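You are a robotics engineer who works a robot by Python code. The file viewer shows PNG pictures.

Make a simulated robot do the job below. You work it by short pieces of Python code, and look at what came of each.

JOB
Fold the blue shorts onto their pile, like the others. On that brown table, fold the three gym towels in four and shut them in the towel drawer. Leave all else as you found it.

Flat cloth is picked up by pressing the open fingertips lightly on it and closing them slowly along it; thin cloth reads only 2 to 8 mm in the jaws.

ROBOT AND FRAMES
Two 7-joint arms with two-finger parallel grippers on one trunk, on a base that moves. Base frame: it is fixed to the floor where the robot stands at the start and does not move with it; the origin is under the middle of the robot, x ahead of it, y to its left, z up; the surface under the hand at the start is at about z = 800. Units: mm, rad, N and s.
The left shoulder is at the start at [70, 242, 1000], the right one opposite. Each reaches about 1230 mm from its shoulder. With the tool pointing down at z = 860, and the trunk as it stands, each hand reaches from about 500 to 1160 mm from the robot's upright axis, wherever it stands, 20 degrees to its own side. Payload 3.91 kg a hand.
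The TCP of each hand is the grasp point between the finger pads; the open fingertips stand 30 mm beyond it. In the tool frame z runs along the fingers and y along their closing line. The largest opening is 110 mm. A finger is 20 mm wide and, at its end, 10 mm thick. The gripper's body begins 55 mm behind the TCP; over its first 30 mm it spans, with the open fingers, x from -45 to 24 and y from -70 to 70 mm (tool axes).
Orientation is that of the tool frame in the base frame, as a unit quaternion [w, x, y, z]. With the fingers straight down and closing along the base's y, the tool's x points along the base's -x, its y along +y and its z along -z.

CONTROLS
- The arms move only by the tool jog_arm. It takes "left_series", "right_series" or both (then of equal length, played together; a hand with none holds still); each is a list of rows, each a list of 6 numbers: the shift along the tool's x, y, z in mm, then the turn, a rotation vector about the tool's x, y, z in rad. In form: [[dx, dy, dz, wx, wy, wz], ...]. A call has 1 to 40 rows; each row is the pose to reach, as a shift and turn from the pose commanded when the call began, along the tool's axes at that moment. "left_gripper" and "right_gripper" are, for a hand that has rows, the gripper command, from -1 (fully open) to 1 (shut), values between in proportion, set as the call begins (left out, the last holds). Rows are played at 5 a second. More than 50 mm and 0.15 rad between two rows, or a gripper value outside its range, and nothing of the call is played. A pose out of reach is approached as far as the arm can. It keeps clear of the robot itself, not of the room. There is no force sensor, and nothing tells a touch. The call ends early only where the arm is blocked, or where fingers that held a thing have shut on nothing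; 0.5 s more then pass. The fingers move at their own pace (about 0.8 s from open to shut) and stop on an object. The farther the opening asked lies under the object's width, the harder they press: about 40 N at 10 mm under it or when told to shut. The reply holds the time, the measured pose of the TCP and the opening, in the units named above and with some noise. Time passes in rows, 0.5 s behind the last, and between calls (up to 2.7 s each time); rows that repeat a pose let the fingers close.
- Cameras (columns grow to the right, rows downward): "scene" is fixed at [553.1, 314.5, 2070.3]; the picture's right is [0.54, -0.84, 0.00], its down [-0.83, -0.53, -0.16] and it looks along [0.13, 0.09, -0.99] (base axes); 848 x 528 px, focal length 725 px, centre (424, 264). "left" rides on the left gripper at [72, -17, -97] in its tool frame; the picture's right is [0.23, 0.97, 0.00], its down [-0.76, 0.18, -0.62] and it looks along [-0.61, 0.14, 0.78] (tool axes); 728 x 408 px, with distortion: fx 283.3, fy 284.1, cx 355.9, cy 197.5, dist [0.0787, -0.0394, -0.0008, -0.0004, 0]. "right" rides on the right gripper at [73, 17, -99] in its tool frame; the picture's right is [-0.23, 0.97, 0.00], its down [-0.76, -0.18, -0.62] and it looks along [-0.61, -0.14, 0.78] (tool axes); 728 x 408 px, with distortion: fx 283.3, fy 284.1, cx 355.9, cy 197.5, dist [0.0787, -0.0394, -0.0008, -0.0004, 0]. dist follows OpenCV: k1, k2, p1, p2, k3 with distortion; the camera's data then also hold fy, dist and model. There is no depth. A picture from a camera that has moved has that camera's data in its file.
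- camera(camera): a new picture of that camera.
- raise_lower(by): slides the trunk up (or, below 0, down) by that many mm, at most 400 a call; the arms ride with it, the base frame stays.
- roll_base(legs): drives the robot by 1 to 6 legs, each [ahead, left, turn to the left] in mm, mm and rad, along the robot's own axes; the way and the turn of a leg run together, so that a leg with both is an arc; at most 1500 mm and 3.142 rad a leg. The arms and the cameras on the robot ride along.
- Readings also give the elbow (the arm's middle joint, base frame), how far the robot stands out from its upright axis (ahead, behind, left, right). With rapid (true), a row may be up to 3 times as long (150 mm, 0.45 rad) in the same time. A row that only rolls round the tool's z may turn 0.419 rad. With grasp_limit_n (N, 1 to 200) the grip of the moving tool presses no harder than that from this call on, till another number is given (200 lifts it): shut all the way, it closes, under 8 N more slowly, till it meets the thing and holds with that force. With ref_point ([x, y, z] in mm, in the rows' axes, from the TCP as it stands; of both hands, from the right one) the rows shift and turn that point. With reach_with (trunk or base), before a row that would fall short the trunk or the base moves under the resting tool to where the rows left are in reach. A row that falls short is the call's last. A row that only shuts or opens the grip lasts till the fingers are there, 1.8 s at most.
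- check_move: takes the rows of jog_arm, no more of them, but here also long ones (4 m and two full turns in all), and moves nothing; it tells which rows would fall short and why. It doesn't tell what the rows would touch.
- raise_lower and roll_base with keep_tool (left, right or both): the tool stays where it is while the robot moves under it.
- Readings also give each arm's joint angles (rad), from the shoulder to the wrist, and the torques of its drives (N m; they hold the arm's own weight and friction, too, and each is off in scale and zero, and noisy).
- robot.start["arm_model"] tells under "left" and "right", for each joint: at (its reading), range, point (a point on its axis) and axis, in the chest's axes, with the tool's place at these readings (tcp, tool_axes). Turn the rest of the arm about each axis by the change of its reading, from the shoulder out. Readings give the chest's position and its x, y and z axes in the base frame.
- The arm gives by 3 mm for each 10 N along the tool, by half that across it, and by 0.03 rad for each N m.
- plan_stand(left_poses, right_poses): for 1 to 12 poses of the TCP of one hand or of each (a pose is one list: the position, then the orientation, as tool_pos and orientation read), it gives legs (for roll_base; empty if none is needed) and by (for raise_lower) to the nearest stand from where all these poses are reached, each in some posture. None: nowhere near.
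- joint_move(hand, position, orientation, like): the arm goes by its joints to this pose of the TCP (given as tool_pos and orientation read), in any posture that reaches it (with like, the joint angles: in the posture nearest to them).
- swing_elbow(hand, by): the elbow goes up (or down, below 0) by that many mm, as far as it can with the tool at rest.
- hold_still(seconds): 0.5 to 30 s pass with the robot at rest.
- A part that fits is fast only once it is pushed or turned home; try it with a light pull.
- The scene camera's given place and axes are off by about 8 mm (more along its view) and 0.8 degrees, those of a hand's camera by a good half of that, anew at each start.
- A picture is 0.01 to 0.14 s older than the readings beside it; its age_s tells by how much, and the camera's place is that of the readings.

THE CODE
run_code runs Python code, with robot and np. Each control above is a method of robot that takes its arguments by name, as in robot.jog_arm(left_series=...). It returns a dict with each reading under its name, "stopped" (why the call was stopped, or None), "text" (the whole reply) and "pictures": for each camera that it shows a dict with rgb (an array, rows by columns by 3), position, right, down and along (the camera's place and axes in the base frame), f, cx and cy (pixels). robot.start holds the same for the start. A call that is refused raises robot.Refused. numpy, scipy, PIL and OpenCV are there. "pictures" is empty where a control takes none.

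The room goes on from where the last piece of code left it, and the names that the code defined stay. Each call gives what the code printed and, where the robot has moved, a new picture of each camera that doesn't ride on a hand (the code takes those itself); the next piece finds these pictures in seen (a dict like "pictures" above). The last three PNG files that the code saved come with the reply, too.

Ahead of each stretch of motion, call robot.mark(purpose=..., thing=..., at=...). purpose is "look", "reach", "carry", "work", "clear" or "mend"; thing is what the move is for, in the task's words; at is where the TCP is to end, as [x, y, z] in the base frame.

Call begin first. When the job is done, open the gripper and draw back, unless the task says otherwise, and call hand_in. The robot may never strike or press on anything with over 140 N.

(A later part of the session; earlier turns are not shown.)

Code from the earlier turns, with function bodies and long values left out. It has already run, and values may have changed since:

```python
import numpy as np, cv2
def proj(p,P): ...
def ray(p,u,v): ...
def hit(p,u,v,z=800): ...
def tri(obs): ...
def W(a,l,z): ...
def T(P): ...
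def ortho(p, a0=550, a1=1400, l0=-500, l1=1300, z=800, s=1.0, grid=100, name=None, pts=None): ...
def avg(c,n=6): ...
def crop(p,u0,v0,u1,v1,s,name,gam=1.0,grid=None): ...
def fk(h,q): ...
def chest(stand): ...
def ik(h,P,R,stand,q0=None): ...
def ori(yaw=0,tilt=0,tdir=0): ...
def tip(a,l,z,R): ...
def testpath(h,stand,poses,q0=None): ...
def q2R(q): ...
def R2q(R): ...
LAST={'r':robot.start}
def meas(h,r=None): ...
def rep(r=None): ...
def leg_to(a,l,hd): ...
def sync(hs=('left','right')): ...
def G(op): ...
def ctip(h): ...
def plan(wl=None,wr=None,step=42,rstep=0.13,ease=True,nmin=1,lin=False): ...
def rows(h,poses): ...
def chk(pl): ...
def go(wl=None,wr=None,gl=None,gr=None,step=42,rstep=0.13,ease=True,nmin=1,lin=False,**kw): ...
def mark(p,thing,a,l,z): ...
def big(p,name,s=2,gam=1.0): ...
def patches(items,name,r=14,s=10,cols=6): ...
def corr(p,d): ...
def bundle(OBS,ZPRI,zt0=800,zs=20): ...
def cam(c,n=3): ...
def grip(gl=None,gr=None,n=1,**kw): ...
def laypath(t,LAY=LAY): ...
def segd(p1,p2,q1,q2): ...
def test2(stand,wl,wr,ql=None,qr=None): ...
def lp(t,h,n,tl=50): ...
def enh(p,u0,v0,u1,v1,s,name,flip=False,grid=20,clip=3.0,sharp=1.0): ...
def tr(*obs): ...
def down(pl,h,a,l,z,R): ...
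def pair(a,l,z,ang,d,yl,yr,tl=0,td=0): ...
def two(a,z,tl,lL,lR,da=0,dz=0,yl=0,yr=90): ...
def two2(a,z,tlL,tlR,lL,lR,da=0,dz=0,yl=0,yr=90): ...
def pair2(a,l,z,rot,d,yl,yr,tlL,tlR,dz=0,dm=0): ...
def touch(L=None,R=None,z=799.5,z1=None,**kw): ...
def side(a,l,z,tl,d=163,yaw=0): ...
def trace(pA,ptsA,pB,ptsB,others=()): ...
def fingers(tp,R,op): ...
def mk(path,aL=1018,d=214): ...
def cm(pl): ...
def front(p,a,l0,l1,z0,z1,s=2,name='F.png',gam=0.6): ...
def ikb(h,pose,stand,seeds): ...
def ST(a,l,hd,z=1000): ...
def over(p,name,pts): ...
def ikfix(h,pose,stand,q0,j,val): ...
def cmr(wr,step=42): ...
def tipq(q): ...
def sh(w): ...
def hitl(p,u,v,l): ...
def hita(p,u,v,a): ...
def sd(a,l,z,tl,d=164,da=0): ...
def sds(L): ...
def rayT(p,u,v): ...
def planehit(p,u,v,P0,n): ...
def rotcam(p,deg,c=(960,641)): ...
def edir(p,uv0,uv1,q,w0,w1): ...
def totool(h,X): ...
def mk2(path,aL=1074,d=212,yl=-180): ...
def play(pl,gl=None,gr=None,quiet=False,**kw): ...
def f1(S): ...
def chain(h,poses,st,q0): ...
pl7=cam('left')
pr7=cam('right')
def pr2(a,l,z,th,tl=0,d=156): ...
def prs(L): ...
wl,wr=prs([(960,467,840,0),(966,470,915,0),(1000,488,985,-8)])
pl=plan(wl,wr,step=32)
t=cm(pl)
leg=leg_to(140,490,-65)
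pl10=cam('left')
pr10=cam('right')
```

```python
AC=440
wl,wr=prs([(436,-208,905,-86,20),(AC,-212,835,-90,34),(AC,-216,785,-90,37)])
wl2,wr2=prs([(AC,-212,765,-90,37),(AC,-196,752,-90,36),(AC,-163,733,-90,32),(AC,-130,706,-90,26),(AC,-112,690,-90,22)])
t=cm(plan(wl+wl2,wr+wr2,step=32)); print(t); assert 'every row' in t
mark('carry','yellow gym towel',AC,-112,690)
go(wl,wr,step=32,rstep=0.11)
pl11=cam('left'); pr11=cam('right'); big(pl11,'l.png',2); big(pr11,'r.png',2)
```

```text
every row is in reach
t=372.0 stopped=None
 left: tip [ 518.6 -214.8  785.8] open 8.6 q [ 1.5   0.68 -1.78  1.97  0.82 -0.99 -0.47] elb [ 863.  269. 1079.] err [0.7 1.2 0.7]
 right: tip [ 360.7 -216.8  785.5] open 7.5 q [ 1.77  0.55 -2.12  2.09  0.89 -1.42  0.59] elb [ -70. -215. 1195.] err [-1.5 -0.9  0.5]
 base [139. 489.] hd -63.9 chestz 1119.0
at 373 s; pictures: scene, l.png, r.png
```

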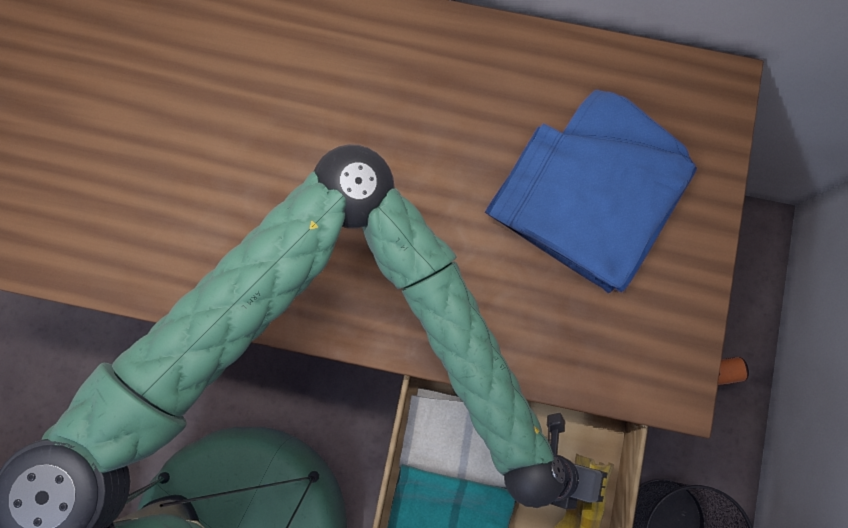

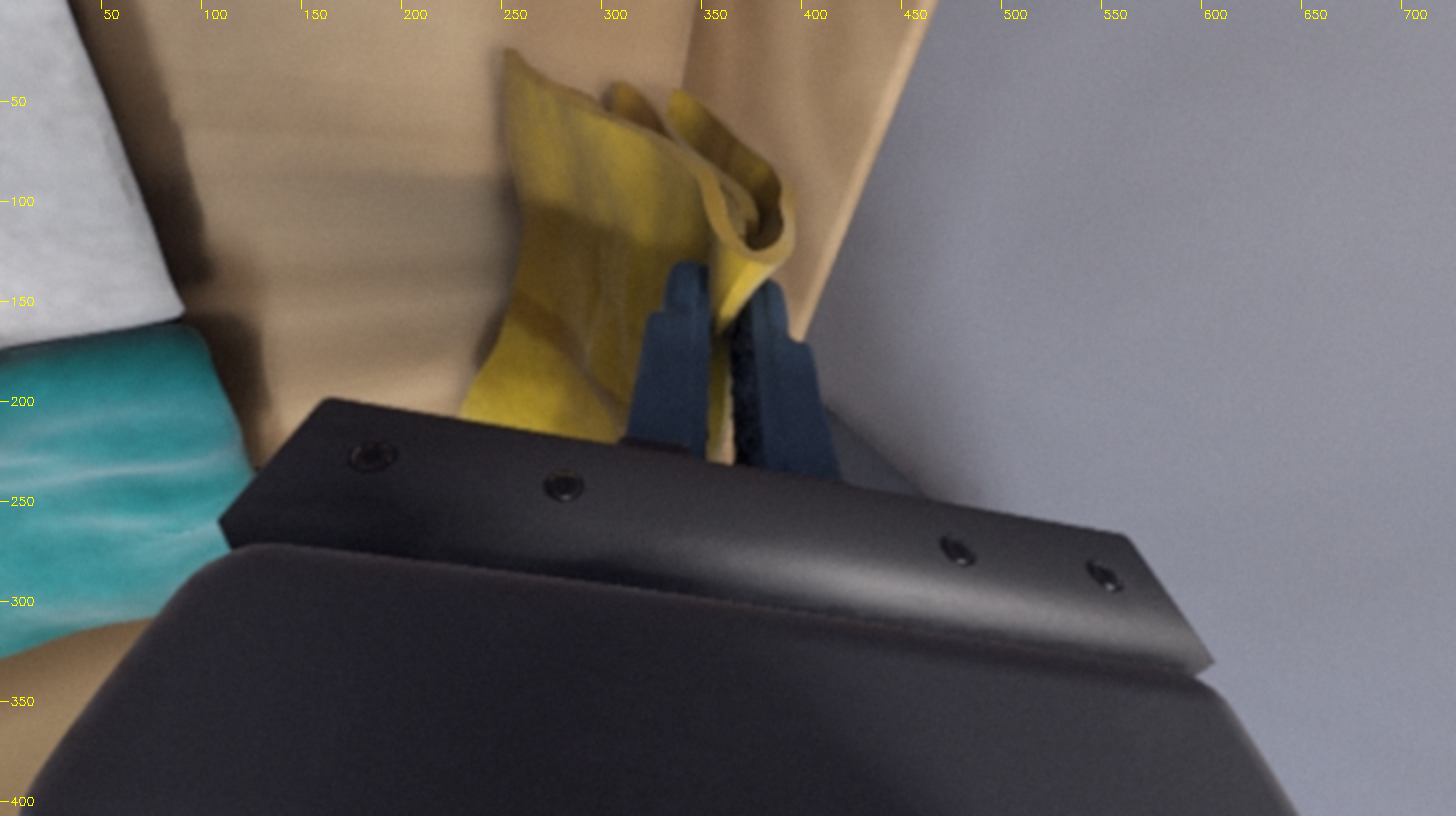

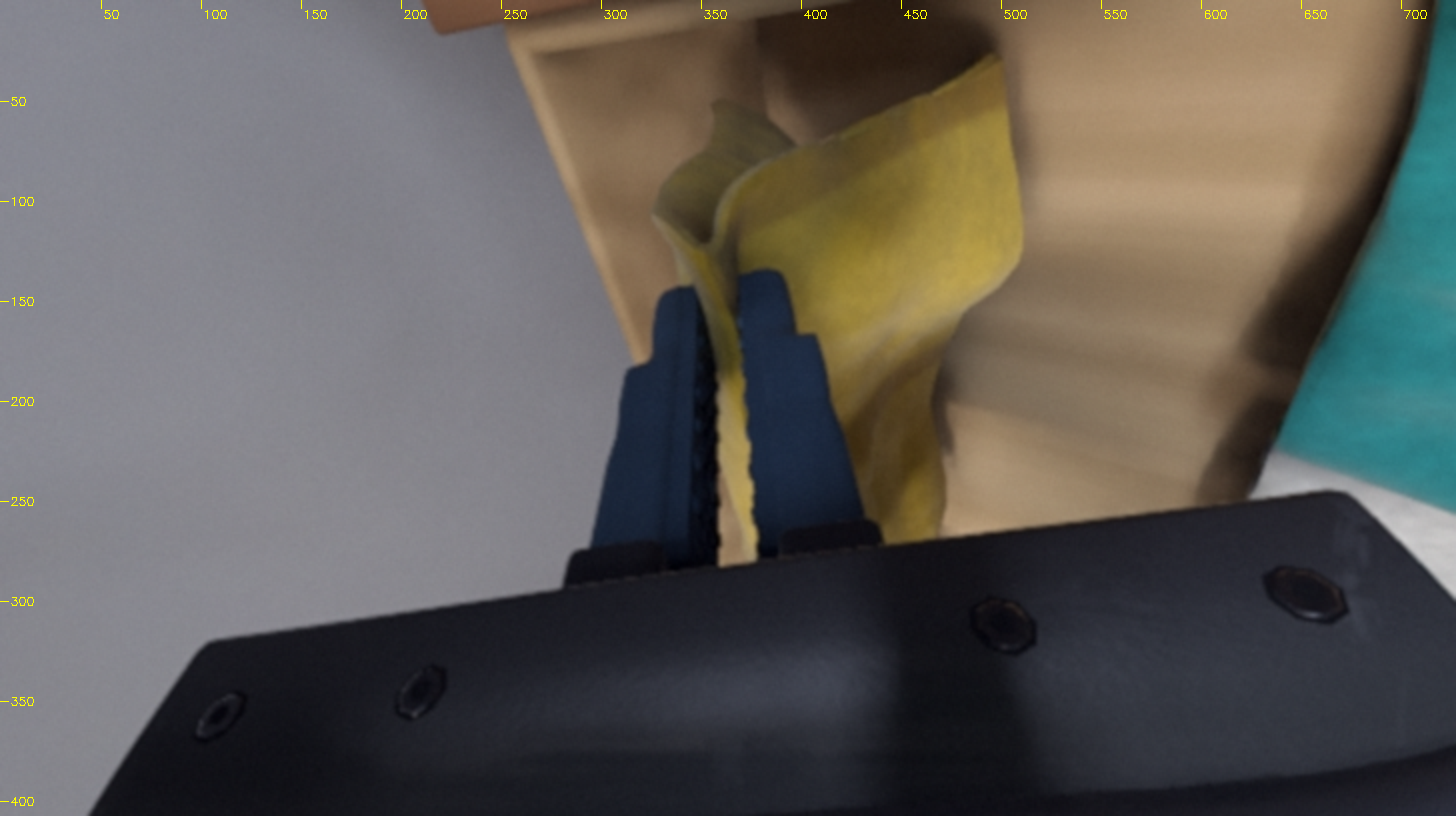

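```python
for z in (660,670,680):
    print(z,'L',[T(hit(pl11,u,v,z)).round() for u,v in ((254,24),(260,110),(250,165),(231,205),(308,42),(338,45))])
    print(z,'R',[T(hit(pr11,u,v,z)).round() for u,v in ((498,27),(510,125),(478,160),(467,200),(470,265),(358,50))])
enh(pl11,200,0,420,230,4,'l.png',clip=2); enh(pr11,310,0,540,280,4,'r.png',clip=2)
```

```text
660 L [array([ 544., -209.,  660.]), array([ 482., -214.,  660.]), array([ 428., -206.,  660.]), array([ 384., -187.,  660.]), array([ 537., -252.,  660.]), array([ 537., -282.,  660.])]
660 R [array([ 343., -196.,  660.]), array([ 407., -183.,  660.]), array([ 442., -204.,  660.]), array([ 490., -212.,  660.]), array([ 590., -208.,  660.]), array([ 349., -308.,  660.])]
670 L [array([ 547., -205.,  670.]), array([ 487., -210.,  670.]), array([ 436., -202.,  670.]), array([ 393., -184.,  670.]), array([ 540., -246.,  670.]), array([ 540., -274.,  670.])]
670 R [array([ 341., -194.,  670.]), array([ 402., -181.,  670.]), array([ 435., -201.,  670.]), array([ 480., -209.,  670.]), array([ 576., -205.,  670.]), array([ 346., -300.,  670.])]
680 L [array([ 549., -201.,  680.]), array([ 492., -206.,  680.]), array([ 443., -198.,  680.]), array([ 403., -181.,  680.]), array([ 542., -241.,  680.]), array([ 542., -267.,  680.])]
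680 R [array([ 338., -191.,  680.]), array([ 397., -178.,  680.]), array([ 428., -197.,  680.]), array([ 471., -205.,  680.]), array([ 562., -201.,  680.]), array([ 343., -292.,  680.])]
at 373 s; pictures: l.png, r.png
```

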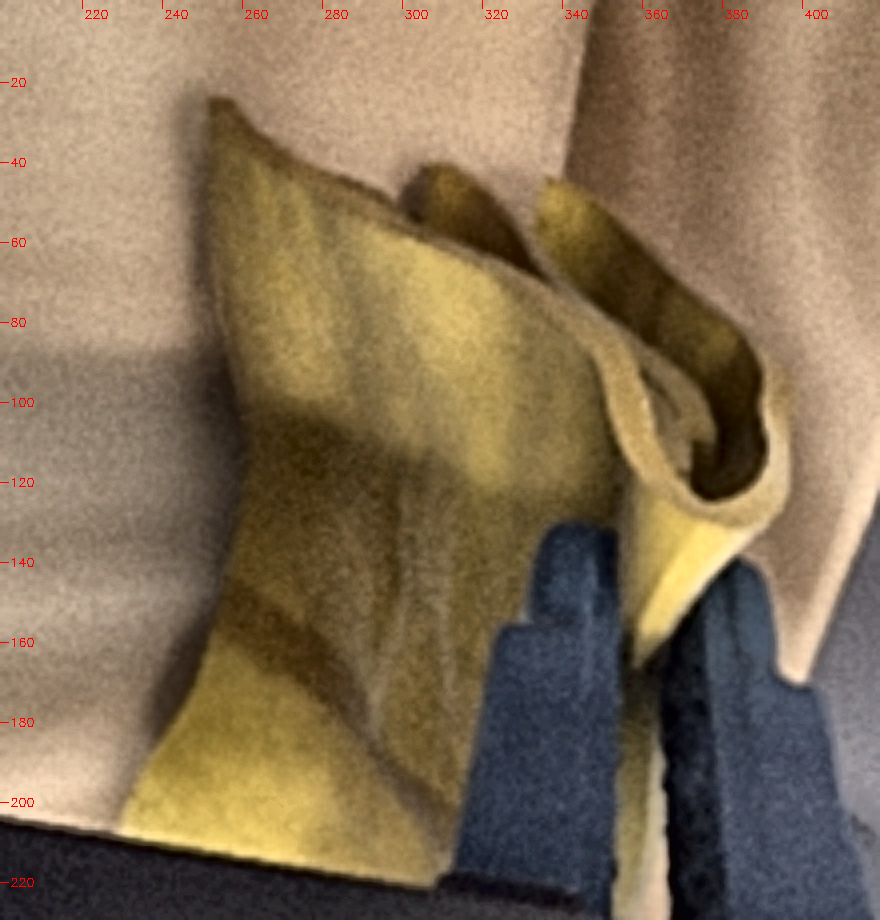

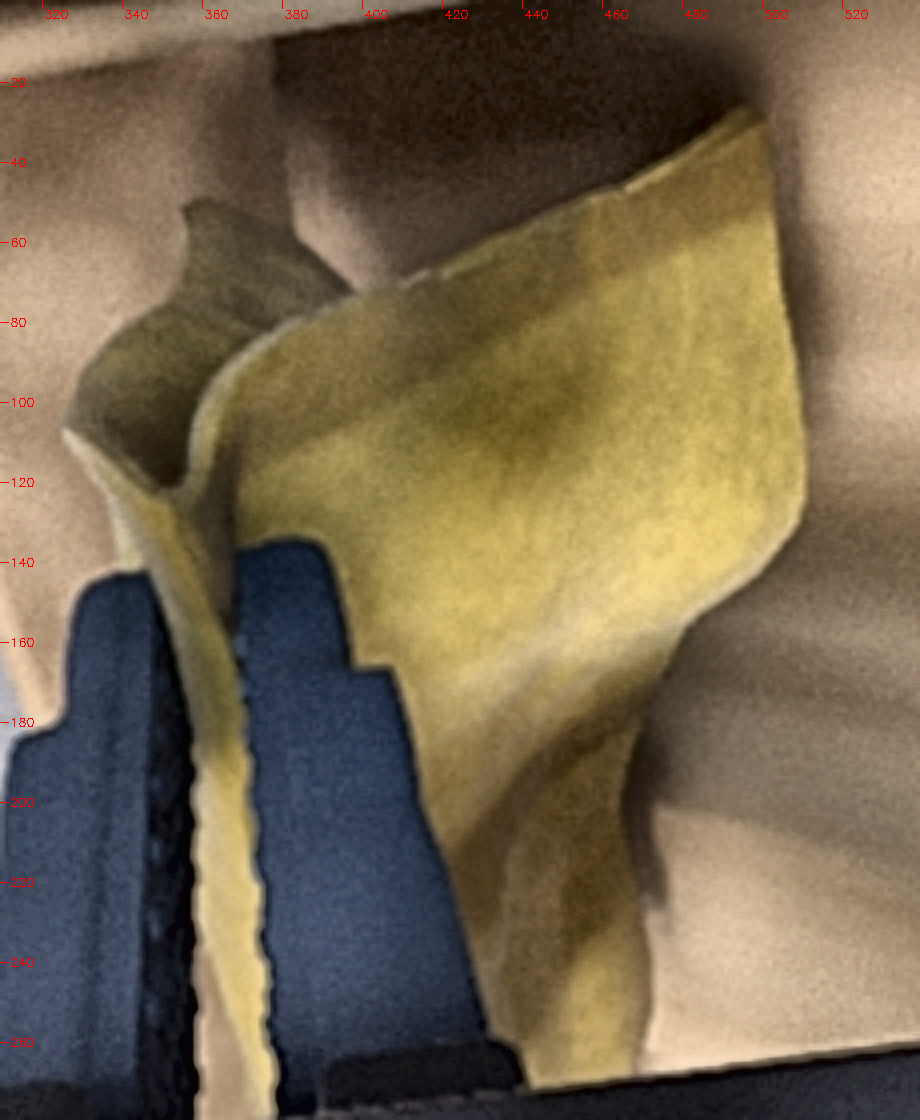

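```python
wl,wr=prs([(AC,-243,775,-90,42),(AC,-246,757,-90,43),(AC,-212,753,-90,42),(AC,-174,748,-90,38)])
pl=plan(wl,wr,step=20,rstep=0.08,ease=False); t=cm(pl); print(len(pl['left']),t); assert 'every row' in t
play(pl)
pl12=cam('left'); pr12=cam('right'); enh(pl12,130,0,460,240,3,'l.png',clip=2); enh(pr12,280,0,610,280,3,'r.png',clip=2)
```

```text
6 every row is in reach
t=374.6 stopped=None
 left: tip [ 519.3 -173.5  749. ] open 8.6 q [ 1.43  0.73 -1.79  2.05  0.7  -0.98 -0.41] elb [ 874.  297. 1051.] err [1.5 0.6 1. ]
 right: tip [ 360.7 -174.6  749.1] open 7.5 q [ 1.71  0.5  -2.14  2.14  0.82 -1.48  0.7 ] elb [ -43. -219. 1167.] err [-1.5 -0.5  1.1]
 base [139. 489.] hd -64.0 chestz 1118.2
at 375 s; pictures: scene, l.png, r.png
```

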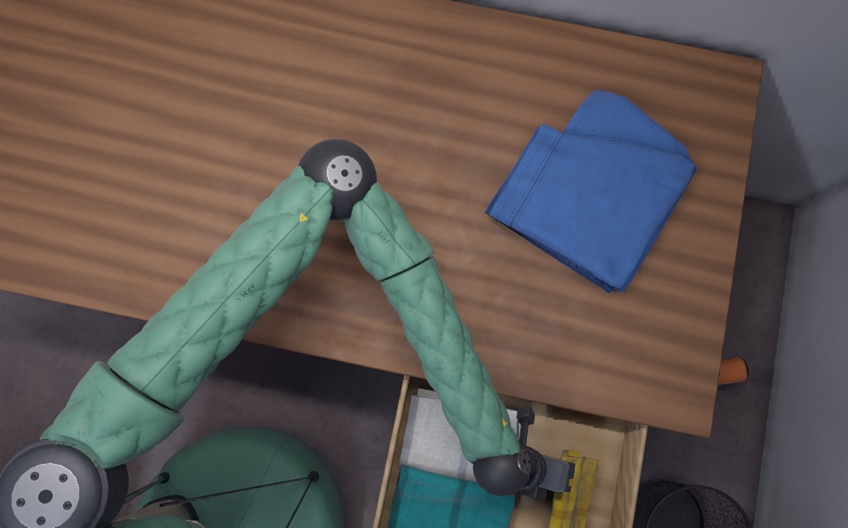

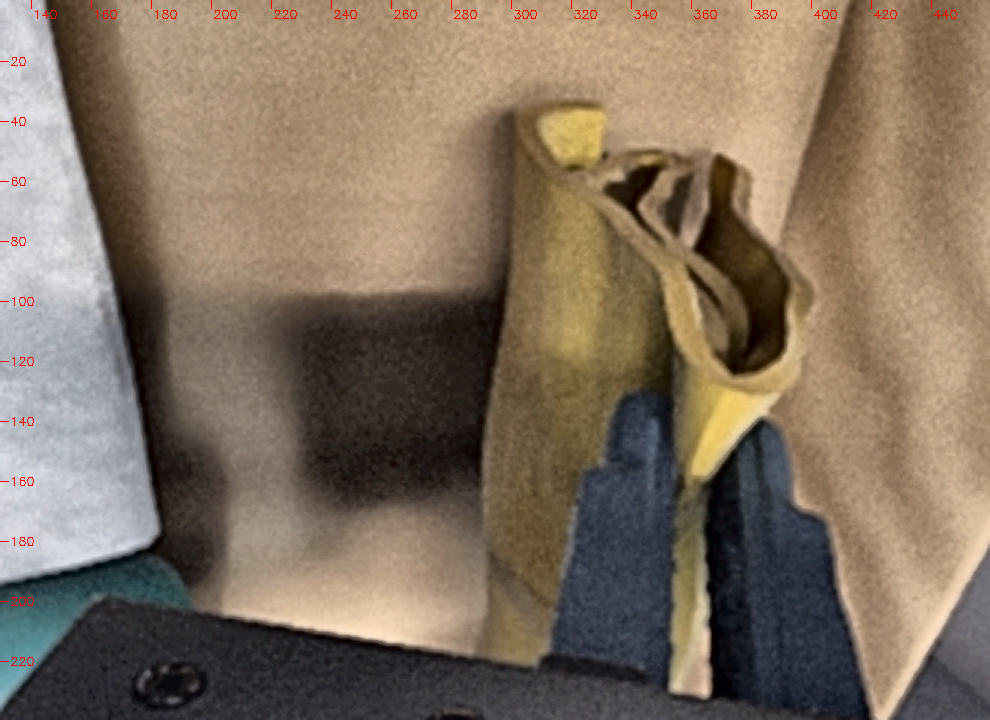

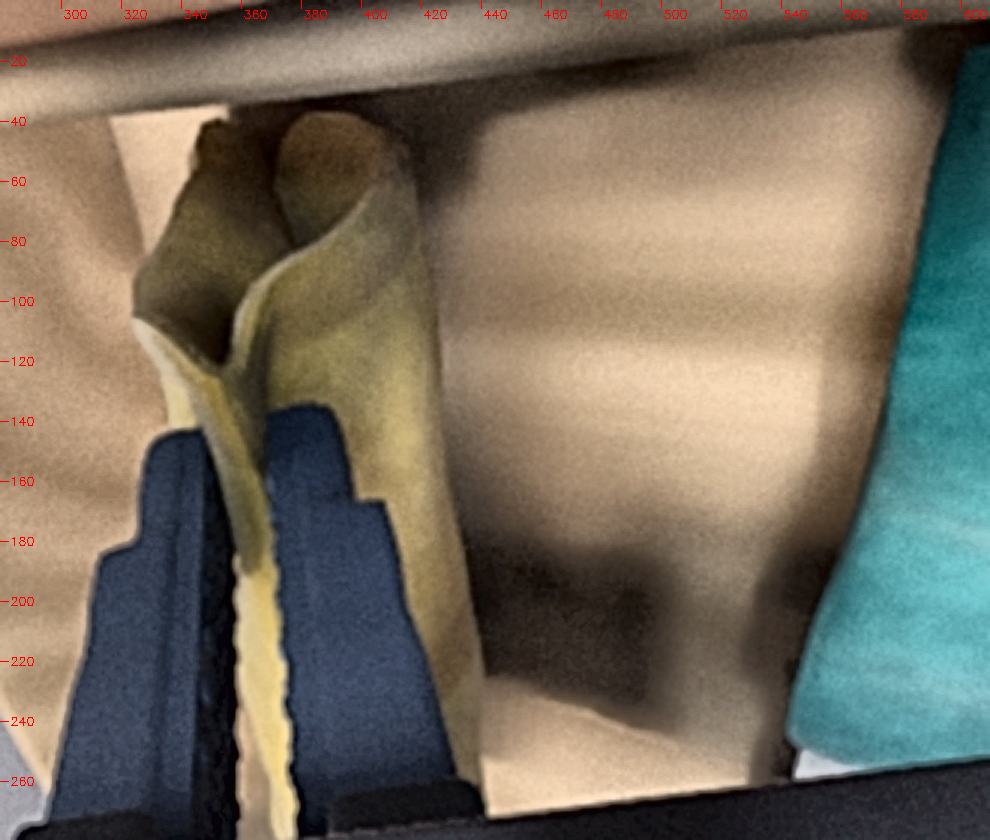

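```python
print([T(hit(pl12,u,v,654)).round() for u,v in ((330,36),(302,38),(350,51),(368,52))],[T(hit(pr12,u,v,654)).round() for u,v in ((373,50),(412,48),(348,40))])
wl,wr=prs([(AC,-156,732,-90,34),(AC,-136,709,-90,28),(AC,-122,690,-90,23)])
pl=plan(wl,wr,step=20,rstep=0.08,ease=False); t=cm(pl); print(len(pl['left']),t); assert 'every row' in t
play(pl)
pl13=cam('left'); pr13=cam('right'); big(pl13,'l.png',2); big(pr13,'r.png',2)
```

```text
[array([ 550., -212.,  654.]), array([ 547., -190.,  654.]), array([ 542., -233.,  654.]), array([ 542., -252.,  654.])] [array([ 342., -231.,  654.]), array([ 342., -199.,  654.]), array([ 334., -252.,  654.])]
4 every row is in reach
t=376.2 stopped=None
 left: tip [ 519.  -121.1  690.2] open 8.3 q [ 1.44  0.72 -1.87  2.03  0.93 -1.05 -0.51] elb [ 871.  289. 1053.] err [1.  0.9 0.2]
 right: tip [ 360.6 -123.   691. ] open 7.5 q [ 1.62  0.51 -2.1   2.11  0.96 -1.35  0.65] elb [ -47. -220. 1125.] err [-1.4 -0.8  0.9]
 base [139. 489.] hd -63.9 chestz 1118.5
at 376 s; pictures: scene, l.png, r.png
```

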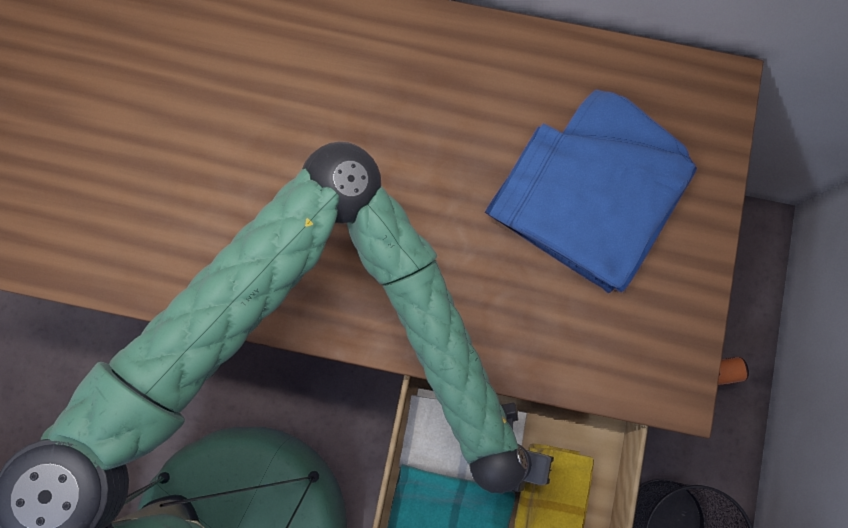

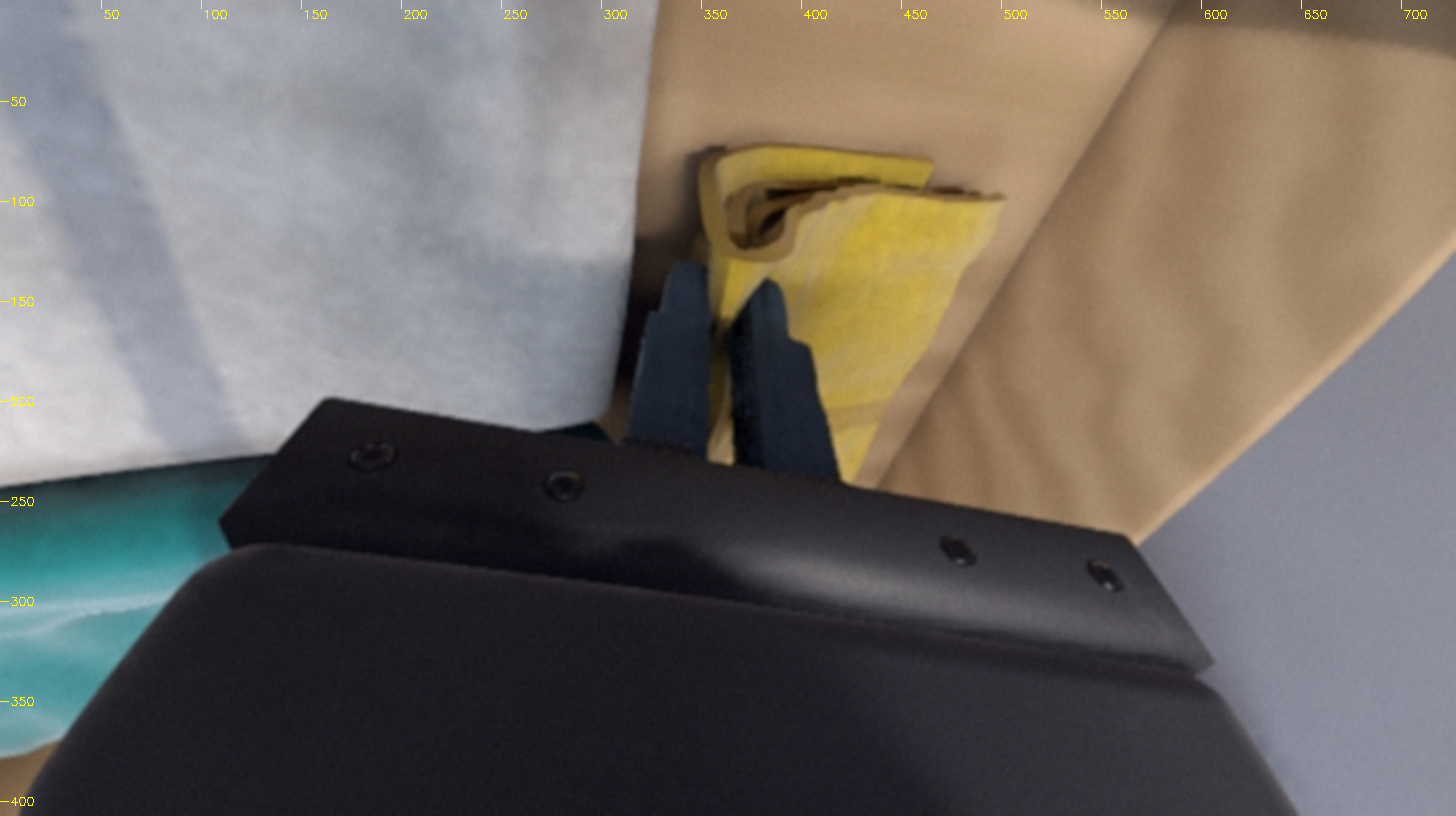

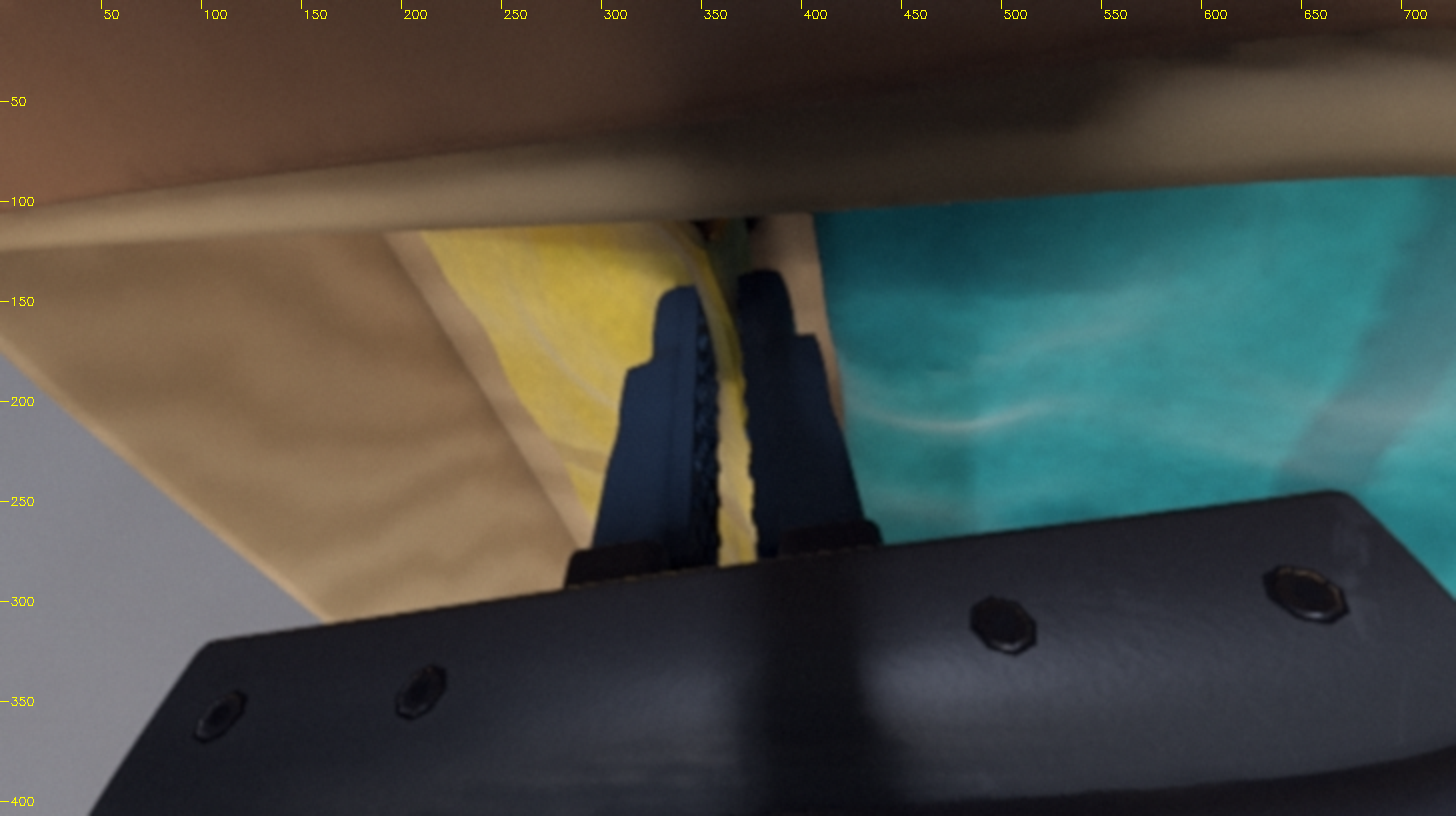

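```python
print('bottom',T(hit(pl13,465,80,653)).round(),'mid',T(hit(pl13,481,94,658)).round(),'top',T(hit(pl13,501,98,662)).round(),'knee',T(hit(pl13,356,76,655)).round())
print('top edge',[T(hit(pl13,u,v,662)).round() for u,v in ((480,135),(447,200),(428,240))],[T(hit(pr13,u,v,662)).round() for u,v in ((212,116),(250,185),(283,230))])
enh(pl13,330,50,520,160,6,'l.png',clip=2,grid=10)
ps13=cam('scene'); ortho(ps13,380,660,-320,160,z=662,s=2.5,grid=20,name='o.png')
```

```text
bottom [ 551. -210.  653.] mid [ 544. -226.  658.] top [ 544. -242.  662.] knee [ 546. -128.  655.]
top edge [array([ 514., -242.,  662.]), array([ 446., -247.,  662.]), array([ 388., -252.,  662.])] [array([ 350., -249.,  662.]), array([ 411., -251.,  662.]), array([ 464., -241.,  662.])]
at 376 s; pictures: l.png, o.png
```

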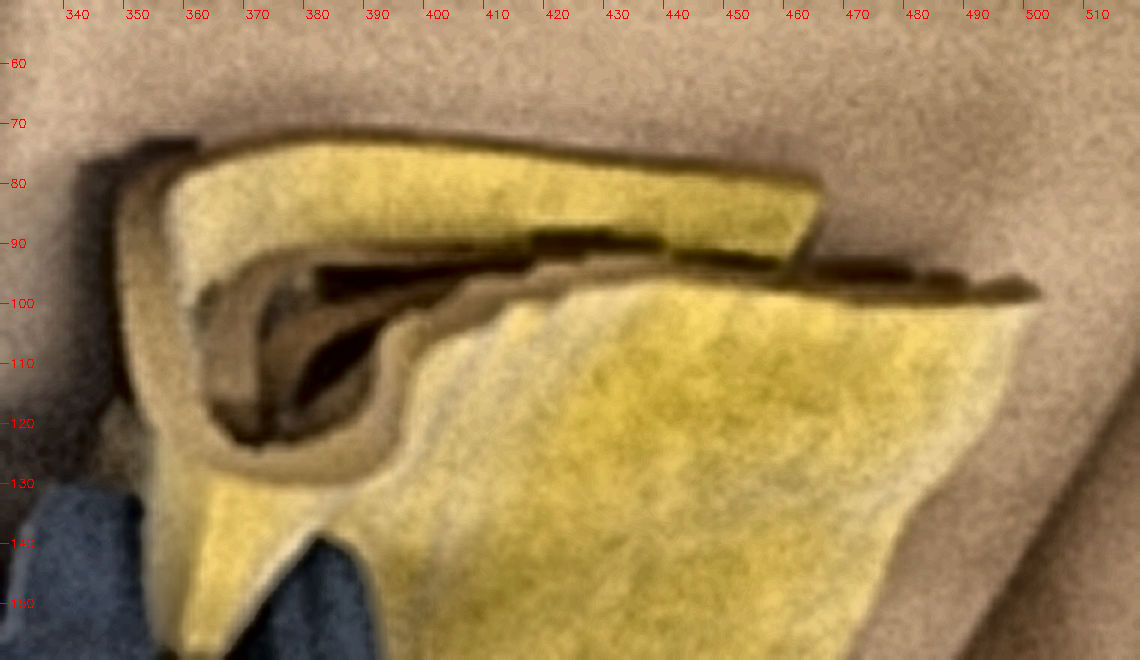

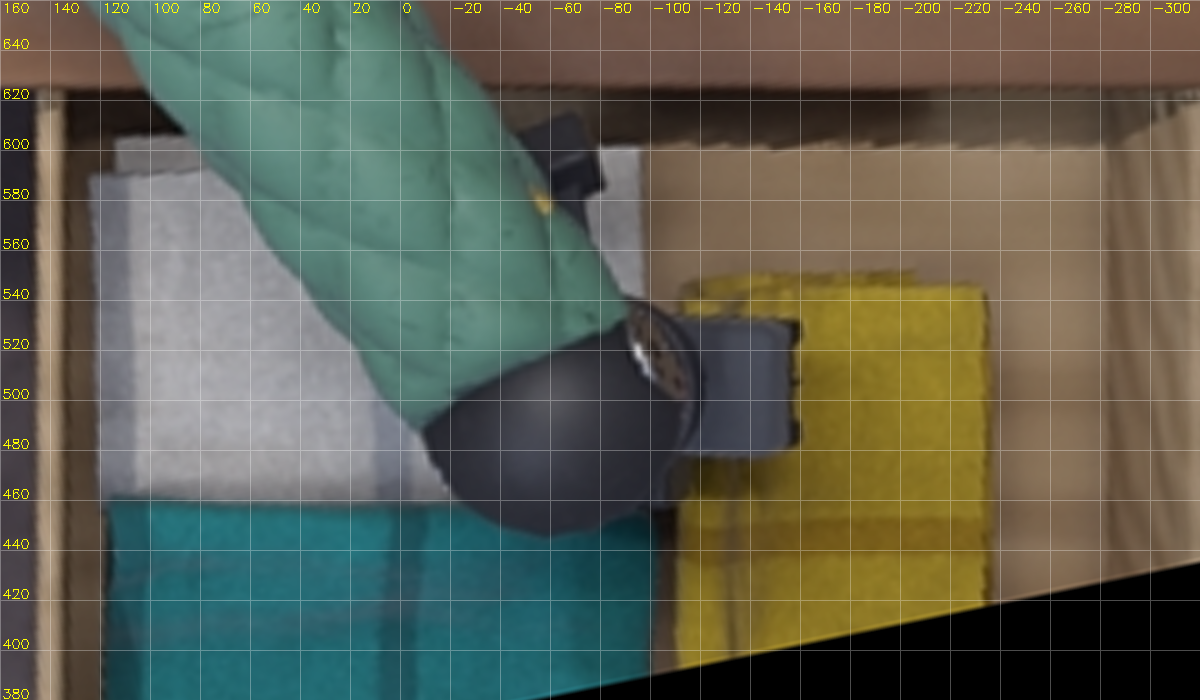

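```python
wl,wr=prs([(AC,-103,689,-90,23)])
go(wl,wr,step=12,ease=False,quiet=True)
pl14=cam('left')
mark('clear','yellow gym towel',AC,-70,850)
grip(gl=30,gr=30,n=1,quiet=True)
wl,wr=prs([(AC,-90,708,-90,23),(AC-2,-78,760,-90,18)])
wl+=[(505,-60,860,ori(-180,8,-90))]; wr+=[(340,-78,850,ori(0,8,-60))]
pl=plan(wl,wr,step=34); t=cm(pl); print(len(pl['left']),t); assert 'every row' in t
play(pl)
pl15=cam('left'); pr15=cam('right'); big(pl15,'l.png',2); big(pr15,'r.png',2); enh(pl14,300,50,520,160,5,'l14.png',clip=2,grid=10)
```

```text
7 every row is in reach
t=380.4 stopped=None
 left: tip [503.1 -61.2 860.6] open 30.4 q [ 1.68  0.74 -1.77  2.14  1.45 -1.34 -0.6 ] elb [ 878.  297. 1157.] err [-1.9 -1.1  0.6]
 right: tip [337.1 -78.7 850.7] open 30.4 q [ 1.78  0.68 -1.89  2.25  1.42 -1.31  0.46] elb [-140. -206. 1197.] err [-3.  -0.8  0.7]
 base [139. 489.] hd -63.9 chestz 1117.6
at 380 s; pictures: scene, l.png, r.png, l14.png
```

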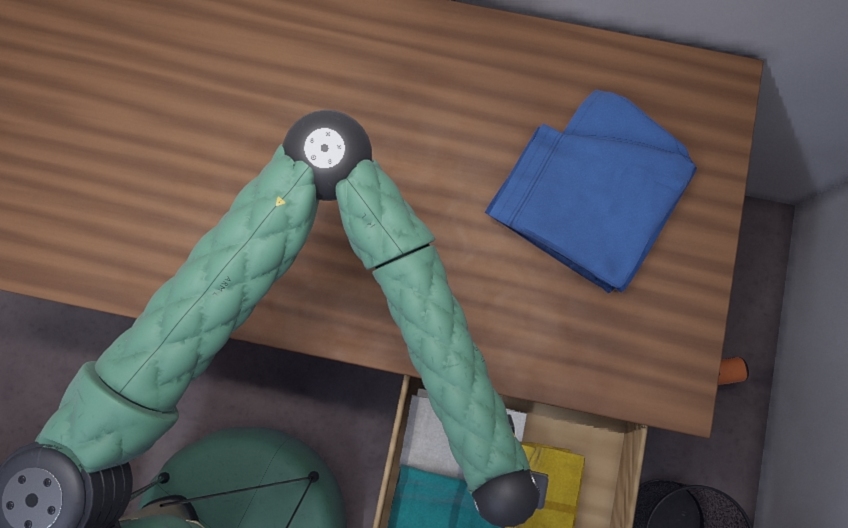

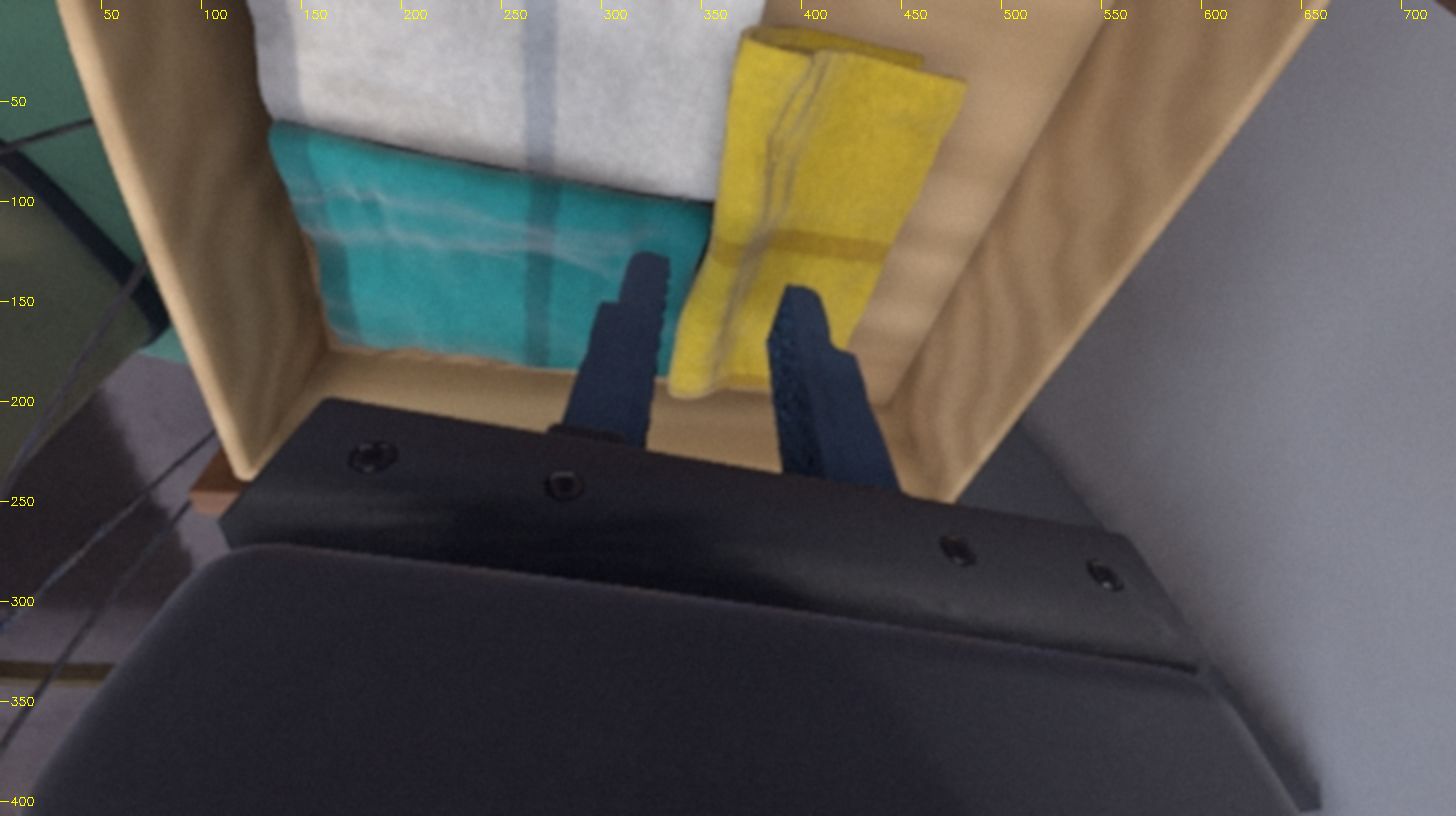

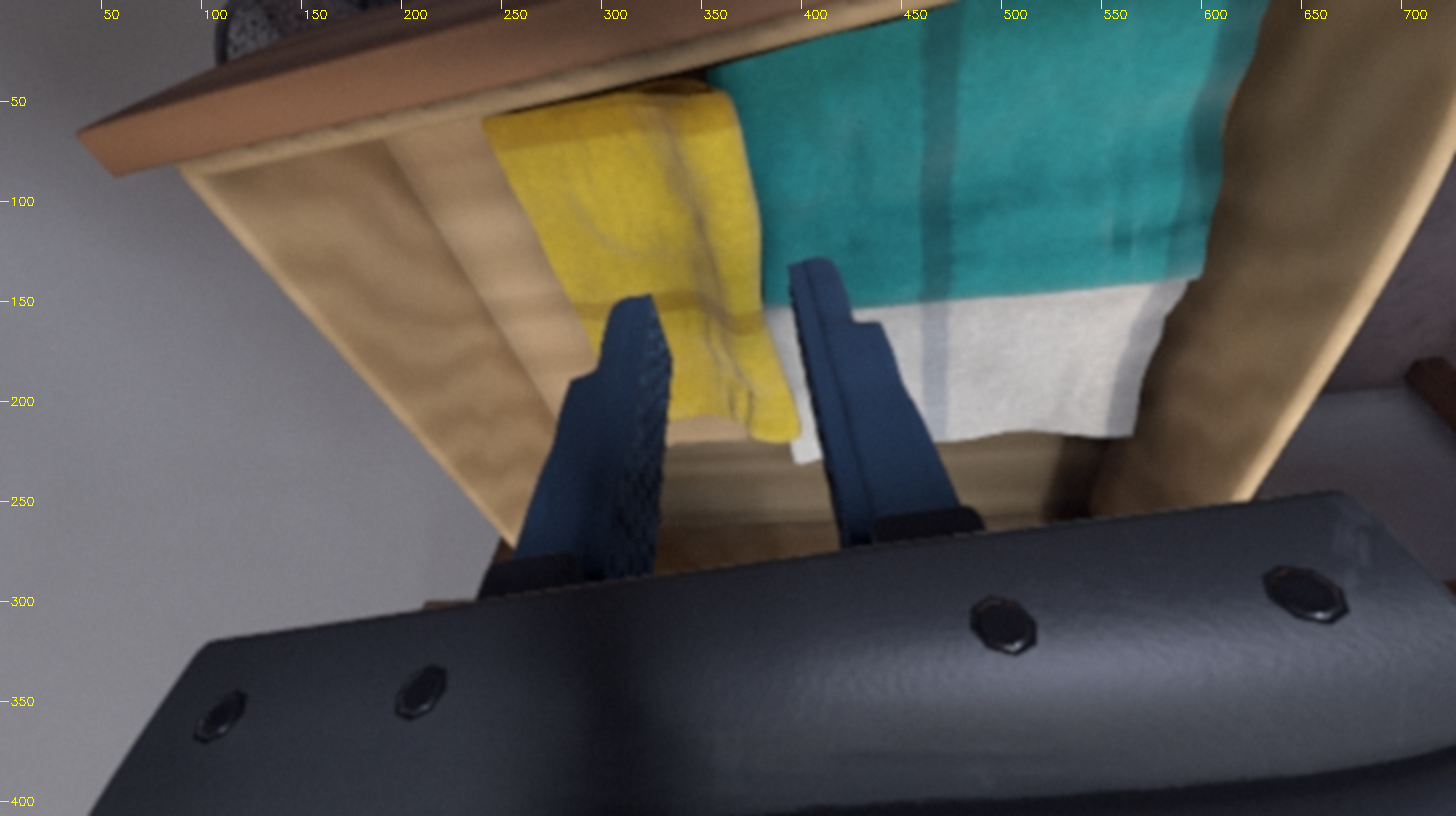

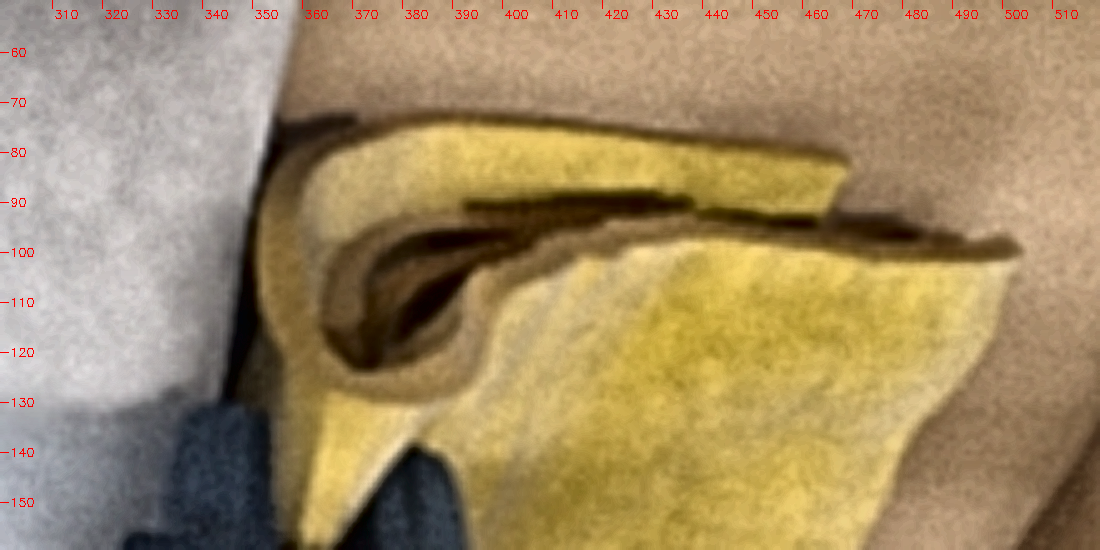

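```python
pl15=cam('left',5); pr15=cam('right',5); ps15=cam('scene',5)
enh(pl15,320,0,500,215,5,'l.png',clip=2,grid=10); enh(pr15,225,25,420,240,5,'r.png',clip=2,grid=10)
ortho(pl15,300,620,-300,-40,z=662,s=3,grid=20,name='o.png')
```

```text
at 380 s; pictures: l.png, r.png, o.png
```

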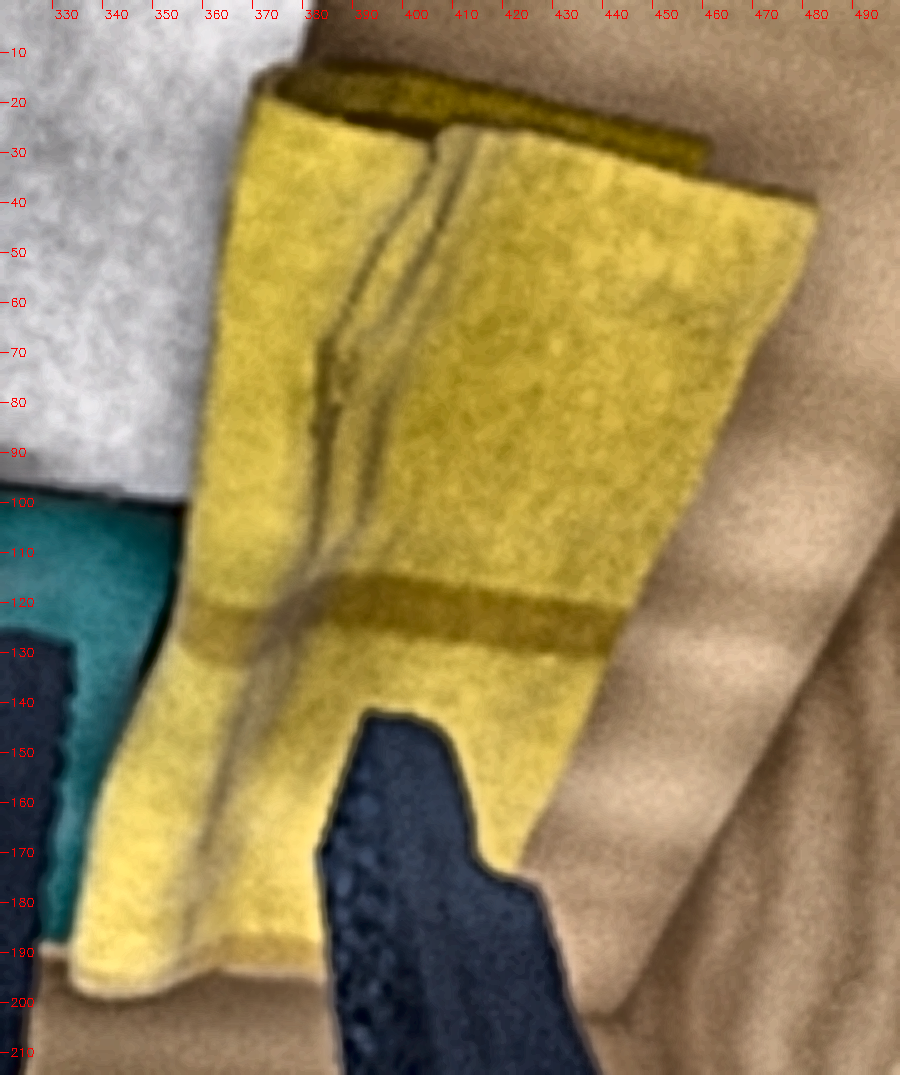

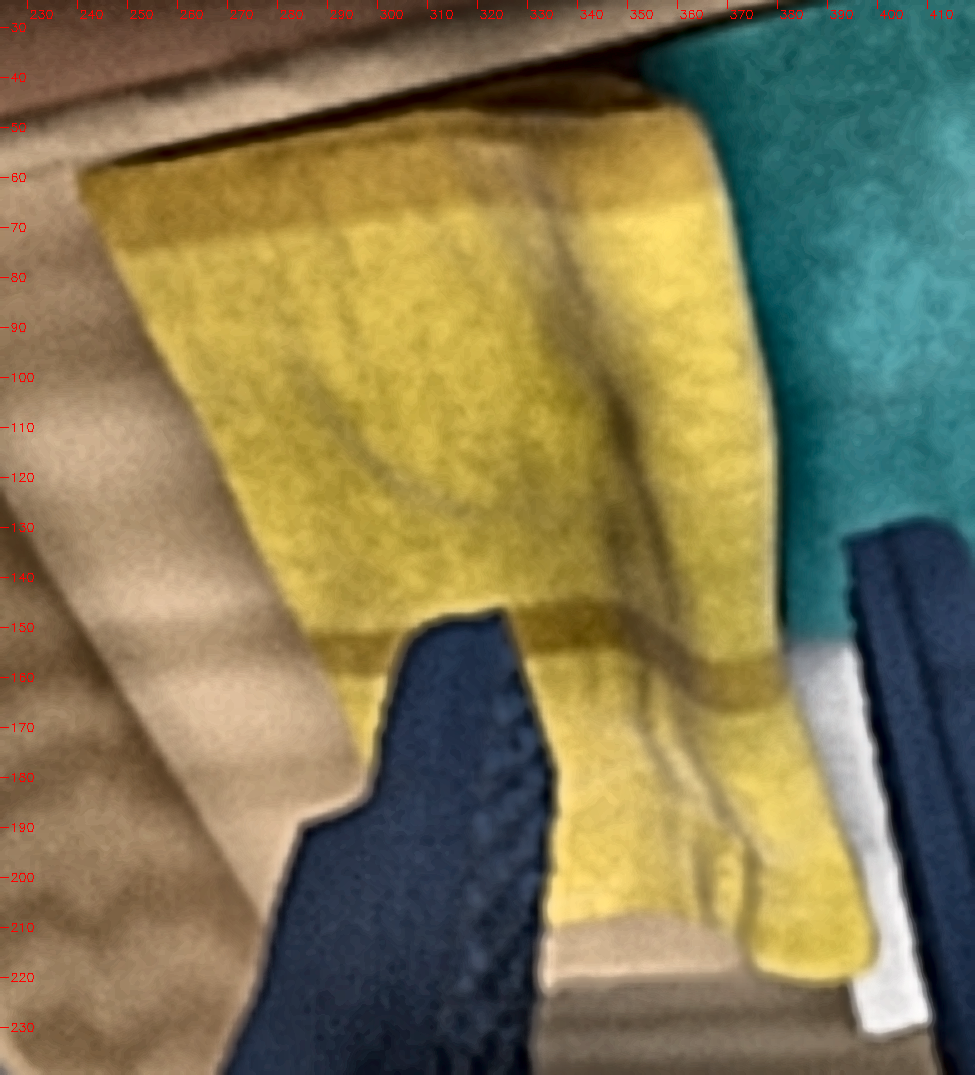

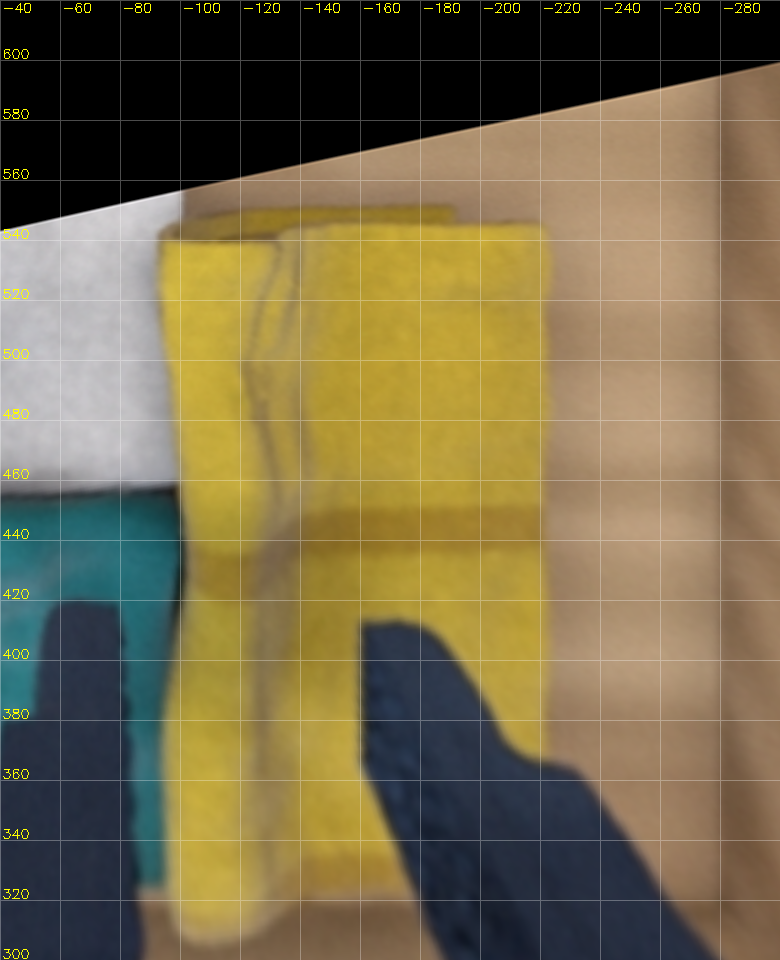

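```python
tr((pl15,365,132.5),(pr15,371,158)); tr((pl15,365,122),(pr15,371,167))
print('flat part'); tr((pl15,441,131),(pr15,286,151.5)); tr((pl15,446,121),(pr15,290,159))
print('foot'); tr((pl15,386,123),(pr15,347,144))
print('far corner of fold'); tr((pl15,385,23),(pr15,388,221)); print('near'); tr((pl15,345,198),(pr15,350,47))
print('teal'); tr((pl15,356,101),(pr15,381,153))
ortho(ps15,380,660,-320,160,z=662,s=2.5,grid=20,name='o.png')
```

```text
[ 440.8 -104.9  706.1] [[-1.5, -0.3], [-1.5, 0.5]]
[ 452.6 -104.6  705.8] [[0.9, 0.2], [0.8, -0.3]]
flat part
[ 440.7 -217.1  667.6] [[-0.1, -0.0], [-0.1, 0.1]]
[ 454.1 -218.2  665.6] [[-0.4, -0.2], [-0.4, 0.2]]
foot
[ 440.9 -137.3  670.9] [[-1.7, -0.4], [-1.7, 0.7]]
far corner of fold
[544.4 -99.  706.9] [[1.6, 0.4], [1.0, -0.3]]
near
[ 332.9 -104.7  692.3] [[-2.2, -0.4], [-3.4, 1.4]]
teal
[460.4 -96.6 670.2] [[0.2, 0.0], [0.1, -0.0]]
at 380 s; pictures: o.png
```

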